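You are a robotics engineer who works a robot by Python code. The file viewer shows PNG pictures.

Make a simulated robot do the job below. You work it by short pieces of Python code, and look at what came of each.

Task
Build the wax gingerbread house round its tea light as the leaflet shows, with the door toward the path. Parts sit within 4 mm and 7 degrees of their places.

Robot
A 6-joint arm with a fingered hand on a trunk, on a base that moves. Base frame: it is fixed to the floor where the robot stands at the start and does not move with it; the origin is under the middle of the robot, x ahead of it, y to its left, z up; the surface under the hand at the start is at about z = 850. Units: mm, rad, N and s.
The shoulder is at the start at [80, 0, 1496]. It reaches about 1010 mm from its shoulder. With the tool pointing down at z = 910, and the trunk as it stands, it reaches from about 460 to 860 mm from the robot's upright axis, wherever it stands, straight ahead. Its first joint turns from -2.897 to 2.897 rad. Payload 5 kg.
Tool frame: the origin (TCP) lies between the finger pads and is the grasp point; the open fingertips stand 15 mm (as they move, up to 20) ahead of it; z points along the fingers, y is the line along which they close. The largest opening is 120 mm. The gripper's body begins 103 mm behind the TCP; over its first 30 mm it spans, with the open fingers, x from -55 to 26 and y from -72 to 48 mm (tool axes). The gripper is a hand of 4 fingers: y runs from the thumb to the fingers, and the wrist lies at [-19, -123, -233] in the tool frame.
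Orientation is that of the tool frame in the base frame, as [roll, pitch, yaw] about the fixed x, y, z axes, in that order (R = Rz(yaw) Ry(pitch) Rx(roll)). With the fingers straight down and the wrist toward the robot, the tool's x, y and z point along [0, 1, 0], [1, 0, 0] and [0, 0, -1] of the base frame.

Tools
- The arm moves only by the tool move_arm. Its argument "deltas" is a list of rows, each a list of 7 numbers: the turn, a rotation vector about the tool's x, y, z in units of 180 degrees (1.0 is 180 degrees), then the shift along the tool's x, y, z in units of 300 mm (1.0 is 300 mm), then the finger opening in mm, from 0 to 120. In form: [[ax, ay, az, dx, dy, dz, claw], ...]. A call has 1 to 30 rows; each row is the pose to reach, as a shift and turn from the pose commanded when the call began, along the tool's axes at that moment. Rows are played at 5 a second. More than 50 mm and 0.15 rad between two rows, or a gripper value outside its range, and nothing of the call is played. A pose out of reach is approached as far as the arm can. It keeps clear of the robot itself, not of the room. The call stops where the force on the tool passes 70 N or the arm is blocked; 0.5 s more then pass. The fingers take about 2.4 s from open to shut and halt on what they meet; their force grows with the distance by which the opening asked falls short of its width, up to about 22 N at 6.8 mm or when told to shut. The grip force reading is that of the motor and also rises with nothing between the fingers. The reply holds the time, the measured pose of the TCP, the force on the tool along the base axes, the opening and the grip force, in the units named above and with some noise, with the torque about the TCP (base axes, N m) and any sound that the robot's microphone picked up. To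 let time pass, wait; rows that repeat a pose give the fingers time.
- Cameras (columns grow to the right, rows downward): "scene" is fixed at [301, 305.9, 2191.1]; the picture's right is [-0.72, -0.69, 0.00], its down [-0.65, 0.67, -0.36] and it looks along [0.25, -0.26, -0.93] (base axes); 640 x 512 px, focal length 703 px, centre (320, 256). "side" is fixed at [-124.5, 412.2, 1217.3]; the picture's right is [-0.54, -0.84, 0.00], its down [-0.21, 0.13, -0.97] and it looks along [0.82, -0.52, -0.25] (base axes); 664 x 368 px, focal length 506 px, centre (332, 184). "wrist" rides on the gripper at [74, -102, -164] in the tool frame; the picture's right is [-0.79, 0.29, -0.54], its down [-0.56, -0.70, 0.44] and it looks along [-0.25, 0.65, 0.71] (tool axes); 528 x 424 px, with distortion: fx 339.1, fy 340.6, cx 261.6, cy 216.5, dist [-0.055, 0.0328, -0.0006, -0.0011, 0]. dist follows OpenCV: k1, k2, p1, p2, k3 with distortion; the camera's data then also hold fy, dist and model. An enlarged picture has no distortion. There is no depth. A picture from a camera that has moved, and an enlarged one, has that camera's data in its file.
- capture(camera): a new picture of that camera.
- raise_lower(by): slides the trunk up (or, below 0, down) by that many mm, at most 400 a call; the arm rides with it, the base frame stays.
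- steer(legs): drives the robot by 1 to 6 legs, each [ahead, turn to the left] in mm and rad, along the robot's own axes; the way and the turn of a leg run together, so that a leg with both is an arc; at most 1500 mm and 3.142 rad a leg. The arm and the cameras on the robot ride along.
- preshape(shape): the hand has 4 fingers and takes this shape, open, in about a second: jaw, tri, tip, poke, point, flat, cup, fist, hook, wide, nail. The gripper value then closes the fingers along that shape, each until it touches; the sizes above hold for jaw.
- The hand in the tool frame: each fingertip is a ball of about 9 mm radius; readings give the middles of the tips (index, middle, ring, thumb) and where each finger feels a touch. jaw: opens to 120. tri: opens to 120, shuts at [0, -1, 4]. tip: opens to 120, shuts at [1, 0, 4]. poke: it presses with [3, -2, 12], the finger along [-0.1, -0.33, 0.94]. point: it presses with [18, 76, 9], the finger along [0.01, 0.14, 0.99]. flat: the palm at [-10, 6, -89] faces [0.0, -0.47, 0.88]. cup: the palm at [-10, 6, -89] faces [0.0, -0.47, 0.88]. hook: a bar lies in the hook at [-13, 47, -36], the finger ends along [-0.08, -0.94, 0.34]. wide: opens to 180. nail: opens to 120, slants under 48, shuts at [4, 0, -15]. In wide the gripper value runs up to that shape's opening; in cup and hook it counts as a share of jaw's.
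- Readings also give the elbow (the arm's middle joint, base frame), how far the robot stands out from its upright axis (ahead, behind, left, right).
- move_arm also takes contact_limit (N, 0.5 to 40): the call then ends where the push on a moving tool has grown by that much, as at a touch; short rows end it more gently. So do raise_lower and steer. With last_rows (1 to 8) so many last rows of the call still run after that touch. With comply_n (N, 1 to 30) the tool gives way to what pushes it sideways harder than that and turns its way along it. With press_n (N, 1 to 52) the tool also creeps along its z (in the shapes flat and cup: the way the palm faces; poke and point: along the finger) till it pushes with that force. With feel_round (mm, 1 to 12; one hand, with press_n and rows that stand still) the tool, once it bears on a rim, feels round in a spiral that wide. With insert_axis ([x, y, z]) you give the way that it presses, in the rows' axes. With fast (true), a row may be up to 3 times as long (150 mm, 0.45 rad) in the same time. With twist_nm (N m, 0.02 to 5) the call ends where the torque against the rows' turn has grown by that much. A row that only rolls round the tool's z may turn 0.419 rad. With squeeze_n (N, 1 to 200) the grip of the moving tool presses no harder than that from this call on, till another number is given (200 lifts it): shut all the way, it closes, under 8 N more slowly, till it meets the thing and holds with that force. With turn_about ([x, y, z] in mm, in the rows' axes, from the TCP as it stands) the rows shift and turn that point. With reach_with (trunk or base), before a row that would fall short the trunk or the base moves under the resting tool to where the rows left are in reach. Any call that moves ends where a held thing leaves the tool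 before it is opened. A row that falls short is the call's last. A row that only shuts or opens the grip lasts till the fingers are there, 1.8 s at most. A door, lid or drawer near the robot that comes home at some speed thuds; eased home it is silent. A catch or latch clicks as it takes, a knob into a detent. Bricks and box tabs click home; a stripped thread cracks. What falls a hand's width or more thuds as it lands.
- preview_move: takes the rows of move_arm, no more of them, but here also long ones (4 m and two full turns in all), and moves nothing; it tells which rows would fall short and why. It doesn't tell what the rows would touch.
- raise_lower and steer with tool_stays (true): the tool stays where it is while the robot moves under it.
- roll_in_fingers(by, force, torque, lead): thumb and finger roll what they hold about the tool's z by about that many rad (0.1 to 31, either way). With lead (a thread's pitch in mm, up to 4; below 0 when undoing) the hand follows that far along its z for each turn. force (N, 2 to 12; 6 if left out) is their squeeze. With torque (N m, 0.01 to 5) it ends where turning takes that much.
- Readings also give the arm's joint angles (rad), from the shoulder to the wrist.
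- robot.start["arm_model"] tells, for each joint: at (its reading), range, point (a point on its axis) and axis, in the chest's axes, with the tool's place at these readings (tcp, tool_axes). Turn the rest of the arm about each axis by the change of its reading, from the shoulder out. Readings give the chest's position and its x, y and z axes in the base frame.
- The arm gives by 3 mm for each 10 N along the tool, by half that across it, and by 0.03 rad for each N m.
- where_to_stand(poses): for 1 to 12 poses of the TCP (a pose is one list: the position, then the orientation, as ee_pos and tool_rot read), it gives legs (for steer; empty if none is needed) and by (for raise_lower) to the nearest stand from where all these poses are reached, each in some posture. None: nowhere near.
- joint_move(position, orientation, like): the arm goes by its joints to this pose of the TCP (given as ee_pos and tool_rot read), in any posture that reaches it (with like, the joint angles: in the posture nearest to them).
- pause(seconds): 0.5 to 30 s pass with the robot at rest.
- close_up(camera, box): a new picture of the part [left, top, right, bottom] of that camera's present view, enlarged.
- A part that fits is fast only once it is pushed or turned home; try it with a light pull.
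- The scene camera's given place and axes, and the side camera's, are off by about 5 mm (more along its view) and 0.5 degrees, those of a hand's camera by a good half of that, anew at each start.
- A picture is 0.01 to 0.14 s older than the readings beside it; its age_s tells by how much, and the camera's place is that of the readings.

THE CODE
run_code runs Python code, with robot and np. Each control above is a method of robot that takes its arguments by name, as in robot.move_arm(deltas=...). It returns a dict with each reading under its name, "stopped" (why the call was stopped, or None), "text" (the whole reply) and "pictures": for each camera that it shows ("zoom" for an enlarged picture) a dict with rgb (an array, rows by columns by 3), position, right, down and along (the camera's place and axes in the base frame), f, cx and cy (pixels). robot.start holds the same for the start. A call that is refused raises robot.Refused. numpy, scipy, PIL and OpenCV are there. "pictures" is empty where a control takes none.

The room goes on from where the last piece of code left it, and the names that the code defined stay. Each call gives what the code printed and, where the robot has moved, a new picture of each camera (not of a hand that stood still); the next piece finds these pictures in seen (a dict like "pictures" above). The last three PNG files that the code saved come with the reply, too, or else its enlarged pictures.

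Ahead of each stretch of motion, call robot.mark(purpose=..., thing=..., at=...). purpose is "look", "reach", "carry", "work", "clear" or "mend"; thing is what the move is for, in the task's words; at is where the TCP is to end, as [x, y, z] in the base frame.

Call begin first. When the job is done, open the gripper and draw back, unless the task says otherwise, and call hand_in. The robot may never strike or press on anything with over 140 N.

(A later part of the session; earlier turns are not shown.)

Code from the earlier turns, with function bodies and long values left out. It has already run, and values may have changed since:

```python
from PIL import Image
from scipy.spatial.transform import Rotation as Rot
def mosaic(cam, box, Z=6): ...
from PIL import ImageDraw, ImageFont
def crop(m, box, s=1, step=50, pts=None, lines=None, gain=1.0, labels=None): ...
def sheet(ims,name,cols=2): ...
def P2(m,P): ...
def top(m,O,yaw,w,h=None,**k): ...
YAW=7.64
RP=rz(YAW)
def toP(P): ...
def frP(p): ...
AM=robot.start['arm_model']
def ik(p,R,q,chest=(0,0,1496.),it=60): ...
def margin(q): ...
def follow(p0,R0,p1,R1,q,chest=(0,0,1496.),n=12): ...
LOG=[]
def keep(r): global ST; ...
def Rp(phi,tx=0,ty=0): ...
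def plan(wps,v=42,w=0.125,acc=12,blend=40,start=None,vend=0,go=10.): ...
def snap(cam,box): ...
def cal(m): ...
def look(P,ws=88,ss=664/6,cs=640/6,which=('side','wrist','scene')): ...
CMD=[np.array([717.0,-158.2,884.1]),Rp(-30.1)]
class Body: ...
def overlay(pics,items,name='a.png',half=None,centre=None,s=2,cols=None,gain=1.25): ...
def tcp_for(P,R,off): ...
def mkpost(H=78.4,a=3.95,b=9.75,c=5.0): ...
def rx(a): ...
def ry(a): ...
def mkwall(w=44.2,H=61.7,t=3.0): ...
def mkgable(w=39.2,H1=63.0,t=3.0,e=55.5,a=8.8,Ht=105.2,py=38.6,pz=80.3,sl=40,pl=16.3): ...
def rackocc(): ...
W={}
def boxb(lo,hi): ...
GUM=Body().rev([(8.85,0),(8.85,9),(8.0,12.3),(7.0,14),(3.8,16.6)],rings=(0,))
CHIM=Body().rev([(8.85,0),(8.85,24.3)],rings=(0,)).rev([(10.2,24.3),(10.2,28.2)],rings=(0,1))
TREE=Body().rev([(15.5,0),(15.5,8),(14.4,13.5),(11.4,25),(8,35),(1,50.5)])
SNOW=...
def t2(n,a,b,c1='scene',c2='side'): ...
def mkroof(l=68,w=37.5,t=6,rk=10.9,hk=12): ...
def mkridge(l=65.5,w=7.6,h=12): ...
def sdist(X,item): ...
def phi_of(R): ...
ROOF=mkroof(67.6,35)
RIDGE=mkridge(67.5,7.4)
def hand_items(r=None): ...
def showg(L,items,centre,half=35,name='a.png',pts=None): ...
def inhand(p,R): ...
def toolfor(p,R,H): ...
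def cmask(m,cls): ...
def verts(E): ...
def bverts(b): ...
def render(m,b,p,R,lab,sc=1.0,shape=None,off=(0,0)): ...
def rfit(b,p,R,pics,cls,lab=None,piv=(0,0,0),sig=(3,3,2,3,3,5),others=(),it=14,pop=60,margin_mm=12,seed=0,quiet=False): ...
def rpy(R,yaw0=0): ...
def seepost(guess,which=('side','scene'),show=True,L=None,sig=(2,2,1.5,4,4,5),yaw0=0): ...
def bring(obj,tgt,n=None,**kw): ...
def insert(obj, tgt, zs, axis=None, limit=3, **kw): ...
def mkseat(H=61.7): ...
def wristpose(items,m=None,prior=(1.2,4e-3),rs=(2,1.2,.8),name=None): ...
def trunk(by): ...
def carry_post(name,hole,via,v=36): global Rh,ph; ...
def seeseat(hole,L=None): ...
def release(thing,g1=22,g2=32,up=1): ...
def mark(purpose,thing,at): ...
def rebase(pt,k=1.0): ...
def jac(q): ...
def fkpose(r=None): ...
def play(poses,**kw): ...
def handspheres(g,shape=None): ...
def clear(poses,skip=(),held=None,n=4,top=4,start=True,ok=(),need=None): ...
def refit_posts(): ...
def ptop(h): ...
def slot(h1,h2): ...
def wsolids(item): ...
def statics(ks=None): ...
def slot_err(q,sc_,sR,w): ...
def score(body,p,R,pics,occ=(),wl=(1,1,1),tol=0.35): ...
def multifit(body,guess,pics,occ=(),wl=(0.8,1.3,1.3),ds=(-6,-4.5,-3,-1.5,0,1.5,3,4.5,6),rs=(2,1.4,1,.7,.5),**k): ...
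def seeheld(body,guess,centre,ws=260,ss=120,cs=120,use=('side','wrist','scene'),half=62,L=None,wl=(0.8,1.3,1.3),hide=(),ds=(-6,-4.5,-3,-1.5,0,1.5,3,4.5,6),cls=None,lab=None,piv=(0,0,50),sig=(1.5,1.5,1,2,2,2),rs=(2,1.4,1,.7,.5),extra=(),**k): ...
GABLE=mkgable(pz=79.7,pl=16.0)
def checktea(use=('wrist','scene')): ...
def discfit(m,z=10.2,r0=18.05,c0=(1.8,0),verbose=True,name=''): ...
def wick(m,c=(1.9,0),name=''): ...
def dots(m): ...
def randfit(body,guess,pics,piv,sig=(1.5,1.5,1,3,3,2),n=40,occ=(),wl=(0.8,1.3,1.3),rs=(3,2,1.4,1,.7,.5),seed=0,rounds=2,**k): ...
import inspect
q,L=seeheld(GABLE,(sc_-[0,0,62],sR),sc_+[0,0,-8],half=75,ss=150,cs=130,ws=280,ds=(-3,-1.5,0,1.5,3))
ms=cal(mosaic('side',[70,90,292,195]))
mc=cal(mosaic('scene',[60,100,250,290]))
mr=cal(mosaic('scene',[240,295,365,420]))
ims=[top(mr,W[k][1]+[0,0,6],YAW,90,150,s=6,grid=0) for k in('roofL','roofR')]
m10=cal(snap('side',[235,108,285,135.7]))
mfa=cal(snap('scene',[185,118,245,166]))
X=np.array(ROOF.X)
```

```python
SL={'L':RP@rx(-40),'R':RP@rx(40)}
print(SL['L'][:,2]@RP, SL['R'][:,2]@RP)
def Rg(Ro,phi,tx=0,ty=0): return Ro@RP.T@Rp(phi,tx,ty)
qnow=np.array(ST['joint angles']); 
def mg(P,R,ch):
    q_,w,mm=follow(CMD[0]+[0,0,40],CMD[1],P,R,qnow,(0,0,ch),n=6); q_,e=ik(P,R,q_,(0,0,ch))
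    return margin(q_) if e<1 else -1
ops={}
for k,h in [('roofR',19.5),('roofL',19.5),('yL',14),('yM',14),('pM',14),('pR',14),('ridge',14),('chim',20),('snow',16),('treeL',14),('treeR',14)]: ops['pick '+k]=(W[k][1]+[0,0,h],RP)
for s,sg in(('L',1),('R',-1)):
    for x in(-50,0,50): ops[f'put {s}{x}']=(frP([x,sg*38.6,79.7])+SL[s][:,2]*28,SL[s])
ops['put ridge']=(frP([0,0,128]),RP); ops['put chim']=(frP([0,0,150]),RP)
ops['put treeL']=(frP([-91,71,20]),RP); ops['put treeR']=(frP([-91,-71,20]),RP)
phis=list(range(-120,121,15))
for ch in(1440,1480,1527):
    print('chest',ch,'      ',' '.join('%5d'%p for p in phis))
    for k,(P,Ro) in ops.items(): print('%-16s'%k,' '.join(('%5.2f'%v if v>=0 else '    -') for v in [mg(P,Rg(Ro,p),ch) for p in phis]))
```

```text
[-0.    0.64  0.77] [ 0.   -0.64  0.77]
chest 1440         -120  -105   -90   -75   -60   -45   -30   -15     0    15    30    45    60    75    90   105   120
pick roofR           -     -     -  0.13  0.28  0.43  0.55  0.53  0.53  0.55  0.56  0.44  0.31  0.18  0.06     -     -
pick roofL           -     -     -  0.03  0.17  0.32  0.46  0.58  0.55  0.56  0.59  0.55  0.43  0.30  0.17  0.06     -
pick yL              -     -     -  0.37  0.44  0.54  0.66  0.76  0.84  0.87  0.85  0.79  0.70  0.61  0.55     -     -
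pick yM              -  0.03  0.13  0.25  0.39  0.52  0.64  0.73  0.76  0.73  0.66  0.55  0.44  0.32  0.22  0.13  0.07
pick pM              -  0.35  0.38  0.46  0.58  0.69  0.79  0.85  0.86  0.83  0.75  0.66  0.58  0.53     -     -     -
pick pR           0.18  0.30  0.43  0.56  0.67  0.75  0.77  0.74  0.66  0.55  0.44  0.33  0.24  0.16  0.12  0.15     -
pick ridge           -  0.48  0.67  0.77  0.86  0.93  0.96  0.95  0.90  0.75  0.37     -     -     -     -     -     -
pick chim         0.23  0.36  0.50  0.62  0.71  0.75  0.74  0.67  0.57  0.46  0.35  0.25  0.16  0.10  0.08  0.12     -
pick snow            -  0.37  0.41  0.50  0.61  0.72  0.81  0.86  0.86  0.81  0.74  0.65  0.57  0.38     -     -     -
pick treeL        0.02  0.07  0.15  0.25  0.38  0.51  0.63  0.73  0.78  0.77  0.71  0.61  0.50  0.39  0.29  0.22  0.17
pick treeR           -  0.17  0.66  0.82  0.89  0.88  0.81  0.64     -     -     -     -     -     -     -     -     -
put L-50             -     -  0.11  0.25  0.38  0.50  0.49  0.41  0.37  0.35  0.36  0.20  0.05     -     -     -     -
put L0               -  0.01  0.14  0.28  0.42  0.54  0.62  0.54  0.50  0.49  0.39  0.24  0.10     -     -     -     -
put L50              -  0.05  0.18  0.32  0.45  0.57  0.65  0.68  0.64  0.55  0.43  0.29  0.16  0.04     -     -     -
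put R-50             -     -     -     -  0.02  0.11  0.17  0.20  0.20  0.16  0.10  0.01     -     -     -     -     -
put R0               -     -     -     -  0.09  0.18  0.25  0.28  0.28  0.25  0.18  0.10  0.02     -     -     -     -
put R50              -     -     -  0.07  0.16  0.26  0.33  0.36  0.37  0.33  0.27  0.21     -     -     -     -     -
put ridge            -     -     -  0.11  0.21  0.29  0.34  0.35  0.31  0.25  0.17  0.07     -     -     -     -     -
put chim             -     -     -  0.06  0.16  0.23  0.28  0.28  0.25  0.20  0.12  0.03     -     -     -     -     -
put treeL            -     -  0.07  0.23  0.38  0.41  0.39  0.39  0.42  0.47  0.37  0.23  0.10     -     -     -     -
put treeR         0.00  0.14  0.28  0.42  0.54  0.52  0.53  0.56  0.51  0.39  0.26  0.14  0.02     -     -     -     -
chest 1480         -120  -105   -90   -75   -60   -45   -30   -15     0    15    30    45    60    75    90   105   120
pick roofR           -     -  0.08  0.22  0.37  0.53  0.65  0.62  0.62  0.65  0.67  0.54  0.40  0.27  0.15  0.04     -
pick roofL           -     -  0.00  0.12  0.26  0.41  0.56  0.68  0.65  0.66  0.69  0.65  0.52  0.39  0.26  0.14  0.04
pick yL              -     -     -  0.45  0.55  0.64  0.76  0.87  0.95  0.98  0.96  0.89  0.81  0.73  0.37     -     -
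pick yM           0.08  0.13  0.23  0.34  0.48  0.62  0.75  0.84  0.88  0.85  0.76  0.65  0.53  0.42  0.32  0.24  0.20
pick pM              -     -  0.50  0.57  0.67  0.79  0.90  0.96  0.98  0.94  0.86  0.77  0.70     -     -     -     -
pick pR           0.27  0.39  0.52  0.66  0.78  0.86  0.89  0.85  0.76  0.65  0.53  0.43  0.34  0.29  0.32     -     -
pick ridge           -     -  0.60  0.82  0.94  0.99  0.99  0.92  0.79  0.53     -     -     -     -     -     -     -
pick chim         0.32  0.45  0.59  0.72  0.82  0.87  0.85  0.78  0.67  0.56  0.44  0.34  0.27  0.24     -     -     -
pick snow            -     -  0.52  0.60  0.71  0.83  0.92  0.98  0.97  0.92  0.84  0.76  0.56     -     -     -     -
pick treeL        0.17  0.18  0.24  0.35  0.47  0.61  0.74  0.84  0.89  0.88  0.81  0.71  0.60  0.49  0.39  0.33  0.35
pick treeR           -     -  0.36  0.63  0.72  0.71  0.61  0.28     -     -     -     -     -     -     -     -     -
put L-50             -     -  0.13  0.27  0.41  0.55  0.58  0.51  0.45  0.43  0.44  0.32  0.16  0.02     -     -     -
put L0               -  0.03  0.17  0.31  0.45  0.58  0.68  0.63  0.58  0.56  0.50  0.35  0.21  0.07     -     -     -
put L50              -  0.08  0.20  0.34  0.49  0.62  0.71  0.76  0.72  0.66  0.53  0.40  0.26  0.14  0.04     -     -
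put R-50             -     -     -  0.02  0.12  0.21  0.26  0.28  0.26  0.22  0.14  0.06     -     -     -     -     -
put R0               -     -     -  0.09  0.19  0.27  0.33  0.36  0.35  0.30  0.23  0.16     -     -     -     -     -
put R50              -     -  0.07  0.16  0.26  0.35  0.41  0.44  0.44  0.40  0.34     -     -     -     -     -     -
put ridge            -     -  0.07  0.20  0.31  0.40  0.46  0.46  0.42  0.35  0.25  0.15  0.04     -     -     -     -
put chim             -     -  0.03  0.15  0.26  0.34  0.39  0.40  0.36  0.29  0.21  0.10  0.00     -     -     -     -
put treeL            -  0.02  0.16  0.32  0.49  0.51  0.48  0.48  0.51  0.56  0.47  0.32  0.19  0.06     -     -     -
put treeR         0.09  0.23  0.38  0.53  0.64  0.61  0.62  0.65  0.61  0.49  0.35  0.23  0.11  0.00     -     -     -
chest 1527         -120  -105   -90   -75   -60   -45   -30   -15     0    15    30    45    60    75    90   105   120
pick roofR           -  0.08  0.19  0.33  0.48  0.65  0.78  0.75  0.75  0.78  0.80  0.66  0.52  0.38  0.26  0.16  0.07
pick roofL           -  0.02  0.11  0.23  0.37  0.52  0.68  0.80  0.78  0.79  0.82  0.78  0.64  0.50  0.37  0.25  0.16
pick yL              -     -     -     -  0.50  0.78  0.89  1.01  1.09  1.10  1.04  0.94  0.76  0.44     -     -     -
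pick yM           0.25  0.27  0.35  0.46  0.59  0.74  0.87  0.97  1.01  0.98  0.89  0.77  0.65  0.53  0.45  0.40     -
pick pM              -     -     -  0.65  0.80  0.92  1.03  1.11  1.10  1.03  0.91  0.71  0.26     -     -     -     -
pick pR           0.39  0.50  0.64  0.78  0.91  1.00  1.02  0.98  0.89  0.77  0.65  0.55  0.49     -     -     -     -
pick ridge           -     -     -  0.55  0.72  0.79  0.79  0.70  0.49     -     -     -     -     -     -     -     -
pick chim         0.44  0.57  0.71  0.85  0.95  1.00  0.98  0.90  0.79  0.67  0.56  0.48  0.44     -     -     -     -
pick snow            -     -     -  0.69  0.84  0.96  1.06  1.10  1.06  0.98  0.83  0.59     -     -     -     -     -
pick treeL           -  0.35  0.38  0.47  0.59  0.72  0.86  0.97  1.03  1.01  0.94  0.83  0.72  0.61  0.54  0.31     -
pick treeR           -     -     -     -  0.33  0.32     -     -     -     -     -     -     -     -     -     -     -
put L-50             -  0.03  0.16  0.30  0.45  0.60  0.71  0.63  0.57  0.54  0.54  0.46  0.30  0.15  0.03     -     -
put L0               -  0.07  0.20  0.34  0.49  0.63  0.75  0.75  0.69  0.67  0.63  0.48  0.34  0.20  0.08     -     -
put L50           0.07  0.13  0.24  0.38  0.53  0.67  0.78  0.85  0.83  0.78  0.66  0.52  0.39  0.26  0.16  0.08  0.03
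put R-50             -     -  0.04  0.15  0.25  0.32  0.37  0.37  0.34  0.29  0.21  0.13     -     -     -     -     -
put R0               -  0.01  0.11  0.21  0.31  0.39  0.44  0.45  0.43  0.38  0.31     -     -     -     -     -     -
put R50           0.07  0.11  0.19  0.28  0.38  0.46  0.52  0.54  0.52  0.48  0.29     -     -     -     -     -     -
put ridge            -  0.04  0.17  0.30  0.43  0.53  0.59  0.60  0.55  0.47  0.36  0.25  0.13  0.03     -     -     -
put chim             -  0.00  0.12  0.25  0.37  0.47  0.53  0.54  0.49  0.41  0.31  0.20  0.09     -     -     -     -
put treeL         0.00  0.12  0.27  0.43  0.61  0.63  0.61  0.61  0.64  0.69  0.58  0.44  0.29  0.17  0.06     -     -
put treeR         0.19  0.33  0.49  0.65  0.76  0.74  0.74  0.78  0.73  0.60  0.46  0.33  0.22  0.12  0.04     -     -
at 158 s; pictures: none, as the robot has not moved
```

```python
prev=None
for i,l in enumerate(LOG):
    if prev is not None:
        print(i,'t %.1f dt %.1f'%(l['time_s'],l['time_s']-prev['time_s']),l['shape'],'open',l['opening'],'gf',l['grasp_force'],'chest',l['chest position'][2],'move %.0f'%np.linalg.norm(np.array(l['ee_pos'])-prev['ee_pos']),np.round(l['fingertips'][0]).tolist(),np.round(l['fingertips'][1]).tolist(),np.round(l['fingertips'][3]).tolist(), (l['stopped'] or '')[:20])
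    prev=l
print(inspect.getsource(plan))
```

```text
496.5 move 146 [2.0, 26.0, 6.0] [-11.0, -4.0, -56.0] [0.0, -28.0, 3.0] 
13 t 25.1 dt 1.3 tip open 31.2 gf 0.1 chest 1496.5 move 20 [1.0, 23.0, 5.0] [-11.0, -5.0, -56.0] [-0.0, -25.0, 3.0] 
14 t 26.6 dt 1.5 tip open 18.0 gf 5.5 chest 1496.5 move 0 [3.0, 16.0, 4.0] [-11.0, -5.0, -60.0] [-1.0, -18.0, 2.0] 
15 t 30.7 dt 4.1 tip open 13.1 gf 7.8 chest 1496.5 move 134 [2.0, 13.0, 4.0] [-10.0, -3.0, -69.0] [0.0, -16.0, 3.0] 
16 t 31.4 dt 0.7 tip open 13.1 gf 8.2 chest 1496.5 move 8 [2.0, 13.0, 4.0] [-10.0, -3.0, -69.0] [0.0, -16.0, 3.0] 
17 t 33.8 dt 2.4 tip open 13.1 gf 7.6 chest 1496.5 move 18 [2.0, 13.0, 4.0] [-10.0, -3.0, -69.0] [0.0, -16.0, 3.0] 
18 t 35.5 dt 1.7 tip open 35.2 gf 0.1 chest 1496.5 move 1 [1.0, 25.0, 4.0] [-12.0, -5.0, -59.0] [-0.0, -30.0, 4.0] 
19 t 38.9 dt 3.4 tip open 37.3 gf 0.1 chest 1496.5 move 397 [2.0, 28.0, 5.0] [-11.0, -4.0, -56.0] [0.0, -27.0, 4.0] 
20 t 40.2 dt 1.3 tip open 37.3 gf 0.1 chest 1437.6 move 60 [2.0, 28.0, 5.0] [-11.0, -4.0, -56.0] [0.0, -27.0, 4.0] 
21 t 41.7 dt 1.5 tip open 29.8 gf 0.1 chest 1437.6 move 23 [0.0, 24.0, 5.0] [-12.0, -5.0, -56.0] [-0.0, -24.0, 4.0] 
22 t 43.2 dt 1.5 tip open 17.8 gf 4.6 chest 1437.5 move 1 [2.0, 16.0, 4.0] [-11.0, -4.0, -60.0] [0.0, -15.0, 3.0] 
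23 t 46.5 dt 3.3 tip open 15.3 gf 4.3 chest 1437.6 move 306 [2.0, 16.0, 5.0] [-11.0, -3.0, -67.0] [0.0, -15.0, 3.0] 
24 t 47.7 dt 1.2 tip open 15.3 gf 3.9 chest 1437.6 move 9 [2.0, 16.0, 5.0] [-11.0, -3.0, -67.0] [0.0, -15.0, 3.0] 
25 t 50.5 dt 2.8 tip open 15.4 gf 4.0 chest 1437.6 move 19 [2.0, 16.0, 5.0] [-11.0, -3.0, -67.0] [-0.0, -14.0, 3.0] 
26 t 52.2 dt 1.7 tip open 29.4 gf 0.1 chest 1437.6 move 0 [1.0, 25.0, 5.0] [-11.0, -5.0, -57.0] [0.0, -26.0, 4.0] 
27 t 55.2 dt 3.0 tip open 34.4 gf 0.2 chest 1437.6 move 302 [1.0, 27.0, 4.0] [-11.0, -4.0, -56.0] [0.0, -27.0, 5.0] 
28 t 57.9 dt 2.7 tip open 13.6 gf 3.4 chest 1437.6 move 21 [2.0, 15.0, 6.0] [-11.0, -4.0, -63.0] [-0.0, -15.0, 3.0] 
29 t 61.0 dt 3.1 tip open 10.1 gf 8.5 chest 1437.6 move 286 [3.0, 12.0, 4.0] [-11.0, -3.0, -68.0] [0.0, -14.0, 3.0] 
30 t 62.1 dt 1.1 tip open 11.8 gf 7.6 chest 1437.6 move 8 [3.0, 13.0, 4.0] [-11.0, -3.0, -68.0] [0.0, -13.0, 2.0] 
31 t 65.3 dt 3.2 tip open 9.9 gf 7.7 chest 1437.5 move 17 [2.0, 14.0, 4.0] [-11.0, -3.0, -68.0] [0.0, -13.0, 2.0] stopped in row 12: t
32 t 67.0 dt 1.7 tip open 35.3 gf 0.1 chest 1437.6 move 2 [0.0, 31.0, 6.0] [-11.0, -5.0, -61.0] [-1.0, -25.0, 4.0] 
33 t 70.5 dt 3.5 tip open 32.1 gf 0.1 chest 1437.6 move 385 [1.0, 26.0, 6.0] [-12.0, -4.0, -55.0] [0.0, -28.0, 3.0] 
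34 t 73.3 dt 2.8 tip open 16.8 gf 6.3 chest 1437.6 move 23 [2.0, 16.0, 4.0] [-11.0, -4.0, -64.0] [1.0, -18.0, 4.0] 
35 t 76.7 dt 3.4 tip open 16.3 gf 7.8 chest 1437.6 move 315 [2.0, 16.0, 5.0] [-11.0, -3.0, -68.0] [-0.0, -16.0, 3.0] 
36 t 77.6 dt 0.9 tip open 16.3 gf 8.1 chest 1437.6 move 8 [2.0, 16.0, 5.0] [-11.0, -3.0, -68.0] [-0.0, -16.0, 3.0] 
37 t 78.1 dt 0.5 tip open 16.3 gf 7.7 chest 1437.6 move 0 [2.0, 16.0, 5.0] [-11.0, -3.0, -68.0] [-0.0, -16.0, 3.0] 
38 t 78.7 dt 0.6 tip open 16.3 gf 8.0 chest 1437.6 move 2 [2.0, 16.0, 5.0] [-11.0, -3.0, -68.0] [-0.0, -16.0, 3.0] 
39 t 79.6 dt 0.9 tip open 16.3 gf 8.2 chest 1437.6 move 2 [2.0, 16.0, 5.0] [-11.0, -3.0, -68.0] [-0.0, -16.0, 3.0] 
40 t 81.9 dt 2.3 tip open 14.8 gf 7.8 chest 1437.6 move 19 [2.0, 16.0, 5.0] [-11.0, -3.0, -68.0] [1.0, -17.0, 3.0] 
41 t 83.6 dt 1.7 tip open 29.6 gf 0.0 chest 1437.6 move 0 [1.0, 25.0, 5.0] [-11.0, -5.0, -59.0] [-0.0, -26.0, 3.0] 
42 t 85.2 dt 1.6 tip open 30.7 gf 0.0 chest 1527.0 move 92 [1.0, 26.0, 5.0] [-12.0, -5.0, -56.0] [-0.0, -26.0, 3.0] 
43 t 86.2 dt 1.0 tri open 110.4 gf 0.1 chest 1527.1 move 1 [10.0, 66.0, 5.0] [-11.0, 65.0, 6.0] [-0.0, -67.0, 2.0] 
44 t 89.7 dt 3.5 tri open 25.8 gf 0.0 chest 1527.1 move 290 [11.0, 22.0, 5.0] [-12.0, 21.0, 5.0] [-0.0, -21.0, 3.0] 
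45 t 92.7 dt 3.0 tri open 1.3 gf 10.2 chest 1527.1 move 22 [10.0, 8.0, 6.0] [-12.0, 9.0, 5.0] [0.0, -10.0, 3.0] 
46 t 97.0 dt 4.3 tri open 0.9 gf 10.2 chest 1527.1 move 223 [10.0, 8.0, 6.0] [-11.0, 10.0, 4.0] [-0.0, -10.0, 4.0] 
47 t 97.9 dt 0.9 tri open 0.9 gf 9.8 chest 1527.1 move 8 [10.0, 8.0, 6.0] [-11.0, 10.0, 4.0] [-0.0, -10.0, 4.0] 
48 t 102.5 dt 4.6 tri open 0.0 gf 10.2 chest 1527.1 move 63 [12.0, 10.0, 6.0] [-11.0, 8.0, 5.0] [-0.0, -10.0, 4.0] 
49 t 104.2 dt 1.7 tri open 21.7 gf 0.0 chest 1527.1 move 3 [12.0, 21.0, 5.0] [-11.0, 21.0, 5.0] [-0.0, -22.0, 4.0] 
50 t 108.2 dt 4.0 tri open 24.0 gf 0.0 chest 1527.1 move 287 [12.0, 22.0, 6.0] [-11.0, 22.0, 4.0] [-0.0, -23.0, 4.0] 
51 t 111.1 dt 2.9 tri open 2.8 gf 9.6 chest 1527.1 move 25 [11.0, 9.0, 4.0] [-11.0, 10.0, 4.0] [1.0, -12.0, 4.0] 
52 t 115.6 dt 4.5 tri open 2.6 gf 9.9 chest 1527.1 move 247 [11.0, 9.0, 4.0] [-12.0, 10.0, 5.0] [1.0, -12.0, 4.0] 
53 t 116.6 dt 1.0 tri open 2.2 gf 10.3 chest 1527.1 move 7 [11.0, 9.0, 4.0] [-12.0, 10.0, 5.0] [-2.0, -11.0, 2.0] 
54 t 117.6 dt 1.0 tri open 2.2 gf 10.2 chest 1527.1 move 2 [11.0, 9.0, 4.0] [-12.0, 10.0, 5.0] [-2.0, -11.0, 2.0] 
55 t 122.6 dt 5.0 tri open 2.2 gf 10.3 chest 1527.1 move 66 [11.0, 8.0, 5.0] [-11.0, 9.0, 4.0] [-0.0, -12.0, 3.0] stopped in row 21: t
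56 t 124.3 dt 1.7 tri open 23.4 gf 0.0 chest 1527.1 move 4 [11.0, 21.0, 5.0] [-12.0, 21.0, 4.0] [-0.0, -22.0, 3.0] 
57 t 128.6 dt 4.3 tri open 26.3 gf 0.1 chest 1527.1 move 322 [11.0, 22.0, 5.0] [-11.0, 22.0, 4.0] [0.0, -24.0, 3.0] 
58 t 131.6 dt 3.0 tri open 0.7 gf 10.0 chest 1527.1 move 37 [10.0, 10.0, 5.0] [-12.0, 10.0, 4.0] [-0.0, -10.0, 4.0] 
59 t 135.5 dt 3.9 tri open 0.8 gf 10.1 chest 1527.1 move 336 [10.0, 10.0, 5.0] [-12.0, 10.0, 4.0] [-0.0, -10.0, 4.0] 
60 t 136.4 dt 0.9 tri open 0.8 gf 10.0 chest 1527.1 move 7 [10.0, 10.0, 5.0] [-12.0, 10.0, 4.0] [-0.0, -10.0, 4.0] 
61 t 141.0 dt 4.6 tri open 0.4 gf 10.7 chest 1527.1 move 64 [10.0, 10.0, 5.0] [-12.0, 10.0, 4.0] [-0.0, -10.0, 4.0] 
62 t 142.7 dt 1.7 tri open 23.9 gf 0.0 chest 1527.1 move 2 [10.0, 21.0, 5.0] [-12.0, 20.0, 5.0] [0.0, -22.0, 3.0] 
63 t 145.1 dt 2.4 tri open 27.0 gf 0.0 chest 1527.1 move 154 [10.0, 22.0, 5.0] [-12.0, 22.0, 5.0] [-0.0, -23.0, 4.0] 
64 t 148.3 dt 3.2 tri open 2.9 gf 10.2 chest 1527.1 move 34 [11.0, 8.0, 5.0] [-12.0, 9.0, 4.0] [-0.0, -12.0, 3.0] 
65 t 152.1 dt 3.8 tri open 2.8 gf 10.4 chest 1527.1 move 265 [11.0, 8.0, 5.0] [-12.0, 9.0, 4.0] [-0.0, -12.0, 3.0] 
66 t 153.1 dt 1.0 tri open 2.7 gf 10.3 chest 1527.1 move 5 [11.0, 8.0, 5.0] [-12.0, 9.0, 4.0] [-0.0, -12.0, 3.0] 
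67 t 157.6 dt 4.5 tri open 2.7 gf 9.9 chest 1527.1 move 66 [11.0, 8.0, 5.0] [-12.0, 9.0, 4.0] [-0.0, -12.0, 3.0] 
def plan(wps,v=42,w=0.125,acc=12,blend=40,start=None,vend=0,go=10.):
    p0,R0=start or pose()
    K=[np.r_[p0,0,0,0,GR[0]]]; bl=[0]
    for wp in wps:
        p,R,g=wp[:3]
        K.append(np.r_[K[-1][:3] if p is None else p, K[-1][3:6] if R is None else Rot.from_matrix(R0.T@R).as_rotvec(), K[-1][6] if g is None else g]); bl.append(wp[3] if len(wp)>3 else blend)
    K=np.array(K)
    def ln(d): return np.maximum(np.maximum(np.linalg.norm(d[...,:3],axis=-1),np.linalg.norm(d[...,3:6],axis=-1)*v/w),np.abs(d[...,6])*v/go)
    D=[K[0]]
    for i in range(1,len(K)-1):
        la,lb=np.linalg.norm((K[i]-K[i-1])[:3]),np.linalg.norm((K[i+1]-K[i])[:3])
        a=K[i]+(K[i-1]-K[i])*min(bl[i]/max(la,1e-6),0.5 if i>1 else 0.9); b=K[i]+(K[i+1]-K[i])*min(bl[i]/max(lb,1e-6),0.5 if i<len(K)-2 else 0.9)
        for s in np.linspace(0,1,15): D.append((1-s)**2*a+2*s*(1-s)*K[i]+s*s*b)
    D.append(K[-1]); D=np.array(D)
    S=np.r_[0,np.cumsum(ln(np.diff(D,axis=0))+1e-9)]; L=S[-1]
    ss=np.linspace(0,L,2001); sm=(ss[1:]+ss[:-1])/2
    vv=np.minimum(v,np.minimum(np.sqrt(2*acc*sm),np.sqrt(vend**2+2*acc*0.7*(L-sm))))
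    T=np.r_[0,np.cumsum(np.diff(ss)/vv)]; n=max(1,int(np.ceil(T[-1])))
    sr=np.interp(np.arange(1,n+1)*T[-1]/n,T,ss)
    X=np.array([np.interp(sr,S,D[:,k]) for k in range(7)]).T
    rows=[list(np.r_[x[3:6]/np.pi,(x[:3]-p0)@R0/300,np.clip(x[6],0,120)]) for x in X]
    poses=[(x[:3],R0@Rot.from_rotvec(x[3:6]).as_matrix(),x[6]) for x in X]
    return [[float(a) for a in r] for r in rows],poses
at 158 s; pictures: none, as the robot has not moved
```

```python
def clr1(p,R,g,ks=None,skip=(),which=False):
    S=handspheres(g); X=S[:,:3]@R.T+p; best=(1e9,None,None)
    for k in (ks or W):
        if k in skip: continue
        d=sdist(X,W[k])-S[:,3]; i=d.argmin()
        if d[i]<best[0]: best=(d[i],k,i)
    return best
HK=['postBL','postBR','postFR','postFL','wallR','wallL','gabB','gabF','pR','chim','roofR','yM','snow','pM','ridge','rack','plate','mat']
res=[]
for g in (110,):
  th=np.array([0,-35-(g-48)/2,3.2])
  for phi in range(-110,-29,10):
    for tx in range(-30,31,5):
      for ty in range(-25,26,5):
        R=Rp(phi,tx,ty); p=frP([-13,0,18.5])-R@th
        c=clr1(p,R,g,HK,skip=('plate',)); res.append((c[0],phi,tx,ty,g,c[1],c[2]))
res.sort(key=lambda a:-a[0])
for c in res[:40]:
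    R=Rp(*c[1:4]); th=np.array([0,-35-(c[4]-48)/2,3.2]); p=frP([-13,0,18.5])-R@th
    print(np.round(c[0],1),c[1:],'ik',[round(mg(p+[0,0,h],R,ch),2) for ch in(1527,1480) for h in(0,100)])
```

```text
16.8 (-50, 5, 5, 110, 'gabB', np.int64(14)) ik [np.float64(0.83), np.float64(0.55), np.float64(0.7), np.float64(0.43)]
15.1 (-50, 0, 10, 110, 'postFR', np.int64(41)) ik [np.float64(0.95), np.float64(0.67), np.float64(0.82), np.float64(0.54)]
14.7 (-50, 0, 5, 110, 'wallR', np.int64(51)) ik [np.float64(0.9), np.float64(0.62), np.float64(0.77), np.float64(0.49)]
14.4 (-60, 5, 0, 110, 'ridge', np.int64(16)) ik [np.float64(0.72), np.float64(0.46), np.float64(0.6), np.float64(0.34)]
14.1 (-50, 5, 10, 110, 'postFR', np.int64(39)) ik [np.float64(0.88), np.float64(0.6), np.float64(0.74), np.float64(0.47)]
14.0 (-60, 0, 5, 110, 'postFR', np.int64(51)) ik [np.float64(0.83), np.float64(0.57), np.float64(0.71), np.float64(0.44)]
13.6 (-60, 5, 5, 110, 'ridge', np.int64(17)) ik [np.float64(0.78), np.float64(0.51), np.float64(0.65), np.float64(0.39)]
13.5 (-70, 5, -5, 110, 'gabB', np.int64(48)) ik [np.float64(0.59), np.float64(0.35), np.float64(0.48), np.float64(0.24)]
13.5 (-60, 0, 0, 110, 'wallR', np.int64(51)) ik [np.float64(0.77), np.float64(0.52), np.float64(0.65), np.float64(0.4)]
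13.5 (-50, -5, 10, 110, 'gabF', np.int64(39)) ik [np.float64(0.95), np.float64(0.7), np.float64(0.82), np.float64(0.61)]
13.4 (-50, 0, 0, 110, 'wallR', np.int64(52)) ik [np.float64(0.85), np.float64(0.58), np.float64(0.72), np.float64(0.46)]
13.3 (-60, -5, 0, 110, 'wallR', np.int64(53)) ik [np.float64(0.82), np.float64(0.57), np.float64(0.71), np.float64(0.46)]
12.8 (-50, -5, 5, 110, 'wallR', np.int64(52)) ik [np.float64(0.97), np.float64(0.69), np.float64(0.84), np.float64(0.57)]
12.4 (-70, 0, -5, 110, 'postFR', np.int64(52)) ik [np.float64(0.63), np.float64(0.39), np.float64(0.51), np.float64(0.28)]
12.3 (-60, 5, 10, 110, 'postFR', np.int64(39)) ik [np.float64(0.84), np.float64(0.56), np.float64(0.71), np.float64(0.44)]
12.3 (-50, 0, 15, 110, 'postFR', np.int64(39)) ik [np.float64(0.98), np.float64(0.72), np.float64(0.85), np.float64(0.58)]
12.2 (-60, -5, 5, 110, 'postFR', np.int64(52)) ik [np.float64(0.89), np.float64(0.63), np.float64(0.76), np.float64(0.51)]
12.0 (-50, 5, 0, 110, 'gabB', np.int64(48)) ik [np.float64(0.78), np.float64(0.51), np.float64(0.66), np.float64(0.39)]
12.0 (-40, 5, 15, 110, 'postBR', np.int64(12)) ik [np.float64(0.93), np.float64(0.64), np.float64(0.79), np.float64(0.51)]
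11.8 (-50, -5, 0, 110, 'wallR', np.int64(53)) ik [np.float64(0.91), np.float64(0.65), np.float64(0.79), np.float64(0.53)]
11.8 (-60, -10, 0, 110, 'wallR', np.int64(54)) ik [np.float64(0.87), np.float64(0.63), np.float64(0.76), np.float64(0.52)]
11.8 (-70, 5, 10, 110, 'postFR', np.int64(50)) ik [np.float64(0.79), np.float64(0.52), np.float64(0.66), np.float64(0.39)]
11.6 (-60, 0, 10, 110, 'postFR', np.int64(51)) ik [np.float64(0.9), np.float64(0.62), np.float64(0.77), np.float64(0.5)]
11.5 (-60, -10, -10, 110, 'gabB', np.int64(49)) ik [np.float64(0.76), np.float64(0.54), np.float64(0.66), np.float64(0.44)]
11.4 (-60, -10, -5, 110, 'wallR', np.int64(54)) ik [np.float64(0.81), np.float64(0.59), np.float64(0.71), np.float64(0.48)]
11.4 (-70, -10, -10, 110, 'gabB', np.int64(49)) ik [np.float64(0.64), np.float64(0.44), np.float64(0.54), np.float64(0.34)]
11.4 (-70, -10, -5, 110, 'postFR', np.int64(54)) ik [np.float64(0.69), np.float64(0.48), np.float64(0.59), np.float64(0.38)]
11.3 (-80, -10, -10, 110, 'gabF', np.int64(54)) ik [np.float64(0.52), np.float64(0.33), np.float64(0.43), np.float64(0.24)]
11.2 (-40, -10, -5, 110, 'postBR', np.int64(56)) ik [np.float64(0.97), np.float64(0.72), np.float64(0.84), np.float64(0.63)]
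11.1 (-50, -10, 5, 110, 'wallR', np.int64(53)) ik [np.float64(0.94), np.float64(0.69), np.float64(0.81), np.float64(0.59)]
11.0 (-70, -5, -5, 110, 'wallR', np.int64(53)) ik [np.float64(0.66), np.float64(0.44), np.float64(0.55), np.float64(0.33)]
11.0 (-60, -5, -5, 110, 'wallR', np.int64(53)) ik [np.float64(0.77), np.float64(0.53), np.float64(0.65), np.float64(0.42)]
11.0 (-40, 0, 15, 110, 'postFR', np.int64(39)) ik [np.float64(1.01), np.float64(0.72), np.float64(0.87), np.float64(0.59)]
10.8 (-80, -15, -10, 110, 'wallL', np.int64(39)) ik [np.float64(0.54), np.float64(0.36), np.float64(0.45), np.float64(0.28)]
10.8 (-40, 0, 5, 110, 'postBR', np.int64(11)) ik [np.float64(0.94), np.float64(0.66), np.float64(0.8), np.float64(0.53)]
10.7 (-70, -15, -5, 110, 'wallL', np.int64(39)) ik [np.float64(0.72), np.float64(0.52), np.float64(0.63), np.float64(0.43)]
10.6 (-60, -10, 5, 110, 'postFR', np.int64(53)) ik [np.float64(0.94), np.float64(0.69), np.float64(0.82), np.float64(0.57)]
10.6 (-70, 5, 0, 110, 'postFR', np.int64(51)) ik [np.float64(0.65), np.float64(0.4), np.float64(0.53), np.float64(0.28)]
10.5 (-60, 0, -5, 110, 'gabB', np.int64(49)) ik [np.float64(0.72), np.float64(0.47), np.float64(0.6), np.float64(0.36)]
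10.5 (-70, 5, 5, 110, 'postFR', np.int64(50)) ik [np.float64(0.72), np.float64(0.45), np.float64(0.59), np.float64(0.33)]
at 158 s; pictures: none, as the robot has not moved
```

```python
_hs0=handspheres
PALM=np.array([[x,y,-89+(y-6)*0.534-13.6,12] for x in(-40,-27,-14,0,12) for y in(-35,-20,-5,10,25)],float)
def handspheres(g,shape=None): return np.vstack([_hs0(g,shape),PALM])
R=Rp(-52,3,6); th=np.array([0,-66,3.2]); print('tea',clr1(frP([-13,0,18.5])-R@th,R,110,HK,skip=('plate',)))
NOM={}
for s,sg in(('L',1),('R',-1)):
    NOM['roof'+s+'_']=[ROOF,frP([0.2,sg*38.6,79.7]),SL[s]]
    for x,nm in((-49.8,'F'),(50.2,'B')): NOM['gum'+s+nm]=[GUM,frP([x,sg*38.6,79.7])+SL[s][:,2]*6,SL[s]]
NOM['ridge_']=[RIDGE,frP([0.2,0,105.2]),RP]; NOM['chim_']=[CHIM,frP([0.2,0,117.2]),RP]
NOM['treeL_']=[TREE,frP([-91,71,0]),RP]; NOM['treeR_']=[TREE,frP([-91,-71,0]),RP]; NOM['snow_']=[SNOW,frP([-95,-32,0]),RP]
def clrD(p,R,g,D):
    S=handspheres(g); X=S[:,:3]@R.T+p; return min([((sdist(X,it)-S[:,3]).min(),k) for k,it in D.items()])
def scanput(key,h,g,absent,tilts=[(0,0)],phis=range(-120,91,15),ch=1527,loose=False):
    D={k:v for k,v in {**(W if loose else {k:W[k] for k in W if k.startswith(('post','wall','gab'))}),**NOM}.items() if k!=key and k not in absent and k not in('mat','plate') and not(loose and k in NOM)}
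    b,p,Ro=(W if loose else NOM)[key]
    for t in tilts:
        out=[]
        for ph in phis:
            R=Rg(Ro,ph,*t); P=p+Ro[:,2]*h-R@[0,-1,4.3]; c=min(clrD(P+Ro[:,2]*u,R,g,D) for u in(0,15)); out.append('%4.0f%s'%(c[0],' ' if mg(P,R,ch)>0.1 else '*'))
        print('%-8s%-10s'%(key,t),' '.join(out))
print(' '*18,' '.join('%4d '%p for p in range(-120,91,15)))
for k,h,g in[('yL',10,32),('yM',10,32),('pM',10,32),('pR',10,32),('chim',16,32),('snow',11,40),('snow',25,32),('treeL',12,44),('treeR',12,44)]: scanput(k,h,g,['roofL','roofR'],loose=True,ch=1480)
print()
for k in['gumLF','gumLB','gumRF','gumRB']: scanput(k,10,30,['ridge_','chim_','treeL_','treeR_','snow_','roof'+k[3]+'_'],ch=1500)
scanput('ridge_',10,26,['chim_'],tilts=[(0,0)]); scanput('chim_',16,30,[])
T=[(0,0),(0,-10),(0,10),(8,0),(-8,0)]
scanput('treeL_',12,38,[],T); scanput('treeR_',12,38,['snow_'],T); scanput('treeR_',12,38,[],T); scanput('snow_',11,34,['treeR_'],T); scanput('snow_',25,26,['treeR_'],T); scanput('snow_',25,26,[],T)
```

```text
tea (np.float64(16.168479307096543), 'postFR', np.int64(39))
                   -120  -105   -90   -75   -60   -45   -30   -15     0    15    30    45    60    75    90 
yL      (0, 0)       16*   21*   18*    9     3    -3    -4    -5    -5    -6    -2     4    11    16    22 
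yM      (0, 0)       -8*   -9    -1     8    15    23    23    16     8     2    -6   -12    -7   -15    -9 
pM      (0, 0)       -6*  -11*   -7   -13   -12   -14   -16   -17   -15   -17   -17   -15   -12    -7*   -9*
pR      (0, 0)       13    13    10     9     6    10    17    18    17    18    15    11     9     7     3 
chim    (0, 0)       44    46    51    50    44    49    48    46    45    41    40    40    38    38    43*
snow    (0, 0)       -7*   -1*   -1    -7   -12   -17   -17   -17   -17   -17   -17   -17   -13    -8*    0*
snow    (0, 0)       -1*    5     3    -3    -7    -7    -7    -7    -7    -7    -7    -7    -7    -3*    2*
treeL   (0, 0)       -0    -4    -3     4    12    21    29    33    25    17     9     2    -2    -0     6 
treeR   (0, 0)      115*  115*  115   115   118   118   120   120   130*  129*  121*  116*  114*  110*  109*

gumLF   (0, 0)        7*    5*    5     5     6     6     6    10    11    10     7     5     6     6*    4*
gumLB   (0, 0)        6*    5     5     5     6     6     6     9    12     9     7     5     5     5     4 
gumRF   (0, 0)        6*    6*    4*    5*    6     4     6     9    12    10     7     6*    6*    5*    5*
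gumRB   (0, 0)        6*    6*    4     6     6     4     6     9    13     9     7     7*    7*    5*    5*
ridge_  (0, 0)       -3*   -1*    2    -0    -3    -2    -1    -2    -0    -3    -1    -2    -3    -1*    2*
chim_   (0, 0)        6*    6*    8     7     7     7     6     6     6     6     6     6     6     6*    8*
treeL_  (0, 0)       14*    7    -3   -13   -15   -18   -16   -17   -15   -18   -12   -14   -13    -9    -3*
treeL_  (0, -10)     -0*   -8*  -15   -14   -19   -16   -17   -14   -15   -14   -13   -10    -8    -4     0 
treeL_  (0, 10)      16    17     7    -3   -14   -14   -18   -15   -19   -16   -16   -13   -14   -13*   -7*
treeL_  (8, 0)       10*   10    -3   -14   -16   -18   -16   -16   -15   -16   -13   -12   -12    -6     1*
treeL_  (-8, 0)      10*    5    -2   -11   -16   -15   -16   -17   -15   -15   -17   -15   -14   -13    -8*
treeR_  (0, 0)      -17   -10    -2     7    15     8    -0    -9   -15   -18   -16   -17   -15   -18   -16*
treeR_  (0, -10)    -20   -17   -15    -8    -0     3    -5   -14   -18   -16   -18   -16   -16   -15   -14*
treeR_  (0, 10)      -7     3    13    21    16    10     3    -6   -14   -14   -19   -14   -19   -15*  -17*
treeR_  (8, 0)      -12    -6     0     6    12     9     0    -9   -15   -17   -16   -16   -16   -16   -16*
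treeR_  (-8, 0)     -19   -15    -2    10    10     4    -3   -10   -15   -14   -15   -18   -14   -15   -16*
treeR_  (0, 0)      -17   -10   -12   -14    -6     2    -0    -9   -15   -18   -16   -17   -15   -18   -16*
treeR_  (0, -10)    -20   -17   -15   -15   -10    -0    -5   -14   -18   -16   -18   -16   -16   -16   -14*
treeR_  (0, 10)      -7    -6   -14   -12    -4     3     3    -6   -14   -14   -19   -14   -19   -15*  -17*
treeR_  (8, 0)      -12    -6   -10   -12    -5     3     0    -9   -15   -17   -16   -16   -16   -16   -16*
treeR_  (-8, 0)     -19   -15   -13   -16    -7     1    -3   -10   -15   -14   -15   -18   -14   -15   -16*
snow_   (0, 0)      -17    -8     2    -7   -13   -16   -17   -15   -16   -14   -17   -15   -18   -15   -19*
snow_   (0, -10)    -18*  -22   -17   -10   -17   -17   -16   -17   -16   -17   -15   -15   -14   -15    -8*
snow_   (0, 10)      -3     8     9    -1   -11   -13   -16   -15   -16   -19   -15   -15   -16   -15*  -17*
snow_   (8, 0)      -10    -4     2    -5   -11   -15   -17   -17   -16   -17   -16   -16   -14   -16   -15*
snow_   (-8, 0)     -19   -11     2    -7   -16   -15   -15   -16   -17   -16   -17   -16   -16   -16   -12*
snow_   (0, 0)      -16    -7     2    -7   -14   -14   -17   -15   -16   -14   -18   -16   -19   -15*  -18*
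snow_   (0, -10)    -18*  -21   -15   -12   -14   -17   -16   -17   -15   -17   -15   -17   -14   -15   -10*
snow_   (0, 10)      -2     8     9    -0   -10   -15   -16   -16   -15   -16   -15   -15   -16   -15*  -18*
snow_   (8, 0)      -10    -4     2    -6   -12   -16   -17   -15   -16   -16   -17   -16   -14   -16   -14*
snow_   (-8, 0)     -17*  -11     2    -6   -13   -13   -13   -15   -17   -15   -18   -16   -16   -16*  -13*
snow_   (0, 0)      -16   -12    -7   -10   -14   -14   -17   -15   -16   -14   -18   -16   -19   -15*  -18*
snow_   (0, -10)    -18*  -21   -15   -13   -14   -17   -16   -17   -15   -17   -15   -17   -14   -15   -10*
snow_   (0, 10)      -4    -9    -9   -10   -14   -15   -16   -16   -15   -16   -15   -15   -16   -15*  -18*
snow_   (8, 0)      -10   -14   -10   -13   -14   -16   -17   -15   -16   -16   -17   -16   -14   -16   -14*
snow_   (-8, 0)     -17*  -11    -4    -7   -13   -13   -13   -15   -17   -15   -18   -16   -16   -16*  -13*
at 158 s; pictures: none, as the robot has not moved
```

```python
def showhand(ms,g,pt=None,name='a.png',half=75,c=(0,0,-45)):
    p,R=pt or fkpose(); S=handspheres(g); X=S[:,:3]@R.T+p; ims=[]
    for m in ms:
        P=p+R@np.array(c,float); u=P2(m,P); k=m['f']/np.linalg.norm(P-m['C']); box=[int(u[0]-half*k),int(u[1]-half*k),int(u[0]+half*k),int(u[1]+half*k)]; sc=800/(box[2]-box[0])
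        im=crop(m,box,sc,0,gain=1.8); d=ImageDraw.Draw(im)
        for i,(x,r_) in enumerate(zip(X,S[:,3])):
            if i>=65 or i%5 not in(0,2,4): continue
            v=(P2(m,x)-box[:2])*sc; rr=r_*m['f']/((x-m['C'])@m['R'][:,2])*sc
            d.ellipse([v[0]-rr,v[1]-rr,v[0]+rr,v[1]+rr],outline=[(255,0,0),(0,255,0),(0,200,255),(255,255,0)][0 if i<15 else 1 if i<30 else 2 if i<50 else 3])
        ims.append(im)
    sheet(ims,name,len(ims))
Lh2=look(CMD[0]+[0,0,45],ss=200,cs=160,which=('side','scene'))
showhand([Lh2['side'],Lh2['scene']],2.7,pt=L['wrist']['tool'])
print([ (np.round(v.min(0),1).tolist(),np.round(v.max(0),1).tolist()) for v in bverts(W['rack'][0])])
print([ (np.round(v.min(0),1).tolist(),np.round(v.max(0),1).tolist()) for v in bverts(W['plate'][0])])
print([ (np.round(v.min(0),1).tolist(),np.round(v.max(0),1).tolist()) for v in bverts(W['stand'][0])])
```

```text
[([179.0, -143.0, -22.0], [211.0, 350.0, 0.2])]
[([-117.0, -95.0, -22.0], [73.0, 95.0, 0.0])]
[([292.0, -85.0, -22.0], [420.0, 420.0, 76.0]), ([315.0, -75.0, 76.0], [420.0, 405.0, 340.0])]
at 158 s; pictures: a.png
```

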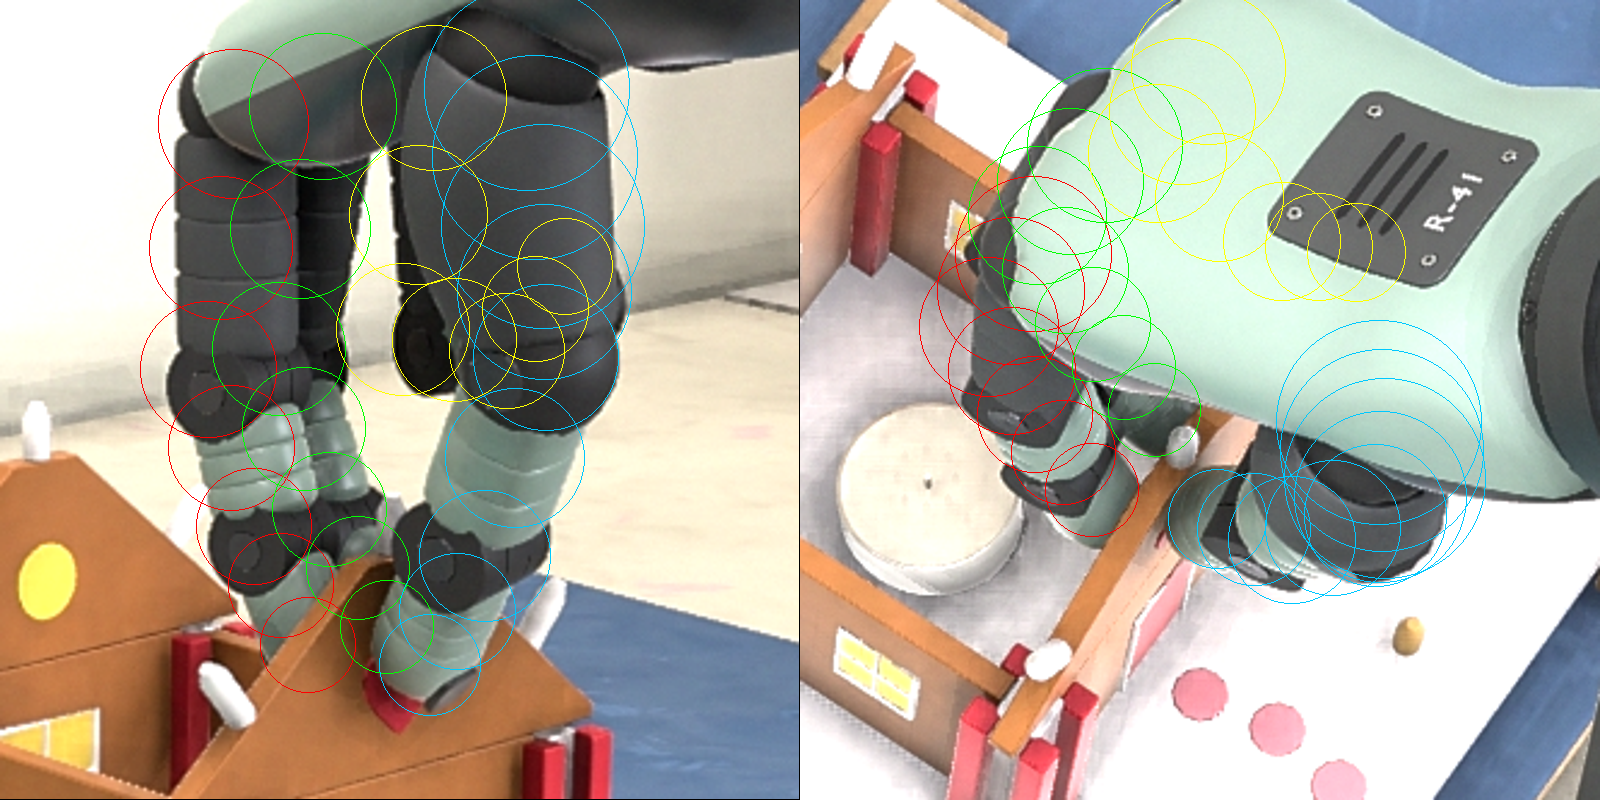

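```python
import time
HOUSE={k:W[k] for k in W if k.startswith(('post','wall','gab'))}
def near(D,P,r=170): return {k:v for k,v in D.items() if k in('rack','stand','plate') or np.linalg.norm(v[1]-P)<r}
qmid=np.array(ST['joint angles'])
def mgq(P,R,ch):
    q_,e=ik(P,R,qmid,(0,0,ch),it=40)
    if e>1: return -1
    return margin(q_)
def tab(item,h,g,D,tilts,phis,chs,up=25,topn=6):
    b,p,Ro=item; D=near(D,p); res=[]
    for t in tilts:
        for ph in phis:
            R=Rg(Ro,ph,*t); P=p+Ro[:,2]*h-R@[0,-1,4.3]; c=min(clrD(P+Ro[:,2]*u,R,g,D) for u in(0,15))
            res.append((c[0],c[1],ph,t,P,R))
    res.sort(key=lambda a:-a[0]); n=0
    for c,k,ph,t,P,R in res:
        ms=[min(mgq(P,R,ch),mgq(P+Ro[:,2]*up,R,ch)) for ch in chs]
        if max(ms)>0.08:
            print('   %5.1f %-8s phi %4d tilt %s'%(c,k,ph,t),np.round(ms,2)); n+=1
            if n>=topn: break
chs=(1527,1500,1480,1460,1440)
LO=lambda key,ab=():{k:v for k,v in W.items() if k not in(key,'mat','roofL','roofR')+tuple(ab)}
t0=time.time()
print('pM'); tab(W['pM'],10,26,LO('pM'),[(tx,ty) for tx in(-7,-2.5,3) for ty in(0,6,12)],range(-125,126,5),chs,topn=10)
print('yL'); tab(W['yL'],10,28,LO('yL'),[(-2.5,0),(-2.5,6),(-2.5,-6)],range(-100,76,10),chs,topn=14)
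print('snow'); tab(W['snow'],12,34,LO('snow',['pM']),[(0,ty) for ty in(0,10,20,30)],range(-125,126,5),chs,topn=12)
print('snow high'); tab(W['snow'],25,28,LO('snow',['pM']),[(0,ty) for ty in(0,10,20,30)],range(-125,126,5),chs,topn=12)
print(time.time()-t0)
```

```text
pM
    -1.8 snow     phi -120 tilt (3, 12) [-1.   -1.    0.35  0.29  0.23]
    -2.3 rack     phi -115 tilt (-7, 12) [-1.   -1.   -1.   -1.    0.24]
    -2.3 snow     phi -115 tilt (-2.5, 12) [-1.   -1.   -1.    0.31  0.25]
    -2.5 snow     phi -110 tilt (-7, 12) [-1.   -1.   -1.    0.33  0.27]
    -2.7 rack     phi -125 tilt (3, 12) [-1.   -1.   -1.    0.29  0.22]
    -3.2 snow     phi   85 tilt (3, 0) [-1.   -1.   -1.   -1.    0.32]
    -3.2 snow     phi  -90 tilt (-7, 12) [0.56 0.53 0.48 0.44 0.39]
    -3.2 snow     phi  -85 tilt (-7, 12) [0.64 0.57 0.52 0.48 0.44]
    -3.2 snow     phi  -90 tilt (-7, 0) [-1.   -1.    0.43  0.37  0.32]
    -3.4 snow     phi  -90 tilt (-7, 6) [0.15 0.5  0.44 0.4  0.35]
yL
    22.5 rack     phi  -90 tilt (-2.5, 6) [-1.   -1.   -1.    0.2   0.27]
    15.7 rack     phi  -80 tilt (-2.5, 6) [-1.    0.27  0.41  0.35  0.3 ]
    13.7 rack     phi   70 tilt (-2.5, -6) [0.78 0.78 0.73 0.68 0.64]
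    13.1 rack     phi   70 tilt (-2.5, 0) [0.58 0.75 0.69 0.64 0.59]
    12.6 rack     phi   70 tilt (-2.5, 6) [-1.    0.51  0.65  0.62  0.57]
    12.1 rack     phi  -80 tilt (-2.5, 0) [-1.   -1.   -1.    0.34  0.29]
    10.1 rack     phi  -70 tilt (-2.5, 6) [0.43 0.51 0.45 0.4  0.36]
    10.1 rack     phi   60 tilt (-2.5, -6) [0.91 0.86 0.8  0.75 0.71]
     9.6 rack     phi   60 tilt (-2.5, 0) [0.77 0.81 0.76 0.71 0.66]
     9.1 rack     phi   60 tilt (-2.5, 6) [0.58 0.75 0.72 0.67 0.62]
     7.3 rack     phi  -70 tilt (-2.5, 0) [-1.    0.35  0.43  0.38  0.33]
     7.2 rack     phi   50 tilt (-2.5, -6) [1.   0.92 0.87 0.82 0.77]
     6.5 rack     phi   50 tilt (-2.5, 0) [0.9  0.88 0.82 0.77 0.72]
     5.9 rack     phi   50 tilt (-2.5, 6) [0.78 0.84 0.79 0.74 0.69]
snow
     9.4 rack     phi -100 tilt (0, 20) [0.64 0.57 0.52 0.48 0.43]
     7.3 rack     phi  -95 tilt (0, 20) [0.68 0.62 0.57 0.52 0.48]
     6.9 rack     phi  -95 tilt (0, 10) [0.6  0.53 0.47 0.43 0.38]
     6.5 rack     phi -105 tilt (0, 20) [0.61 0.53 0.48 0.44 0.39]
     5.3 rack     phi -100 tilt (0, 10) [0.5  0.5  0.44 0.39 0.34]
     4.9 rack     phi  -90 tilt (0, 20) [0.73 0.66 0.62 0.57 0.53]
     4.5 rack     phi  -90 tilt (0, 10) [0.63 0.56 0.51 0.46 0.42]
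     4.2 rack     phi  -95 tilt (0, 0) [-1.    0.37  0.43  0.37  0.32]
     3.5 rack     phi -110 tilt (0, 20) [0.53 0.5  0.45 0.4  0.35]
     3.3 postBL   phi -110 tilt (0, 30) [0.54 0.58 0.53 0.49 0.45]
     3.2 rack     phi -105 tilt (0, 10) [0.22 0.47 0.41 0.36 0.31]
     2.7 rack     phi -100 tilt (0, 0) [-1.   -1.    0.39  0.35  0.3 ]
snow high
     9.2 rack     phi -100 tilt (0, 20) [0.61 0.54 0.49 0.45 0.41]
     7.8 rack     phi -100 tilt (0, 10) [0.54 0.46 0.41 0.36 0.31]
     7.5 rack     phi -105 tilt (0, 20) [0.57 0.5  0.45 0.41 0.36]
     7.0 rack     phi  -95 tilt (0, 20) [0.65 0.59 0.54 0.5  0.45]
     6.6 rack     phi  -95 tilt (0, 10) [0.56 0.49 0.44 0.4  0.35]
     5.6 rack     phi -105 tilt (0, 10) [0.46 0.43 0.38 0.33 0.28]
     5.5 rack     phi  -95 tilt (0, 0) [-1.    0.45  0.39  0.34  0.29]
     5.5 rack     phi -100 tilt (0, 0) [-1.    0.28  0.38  0.32  0.26]
     5.4 rack     phi -110 tilt (0, 20) [0.54 0.46 0.41 0.37 0.32]
     5.2 rack     phi -105 tilt (0, 0) [-1.   -1.    0.3   0.31  0.25]
     4.9 rack     phi  -90 tilt (0, 20) [0.7  0.63 0.59 0.54 0.5 ]
     4.5 rack     phi  -90 tilt (0, 10) [0.6  0.53 0.48 0.43 0.39]
30.46382474899292
at 158 s; pictures: none, as the robot has not moved
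```

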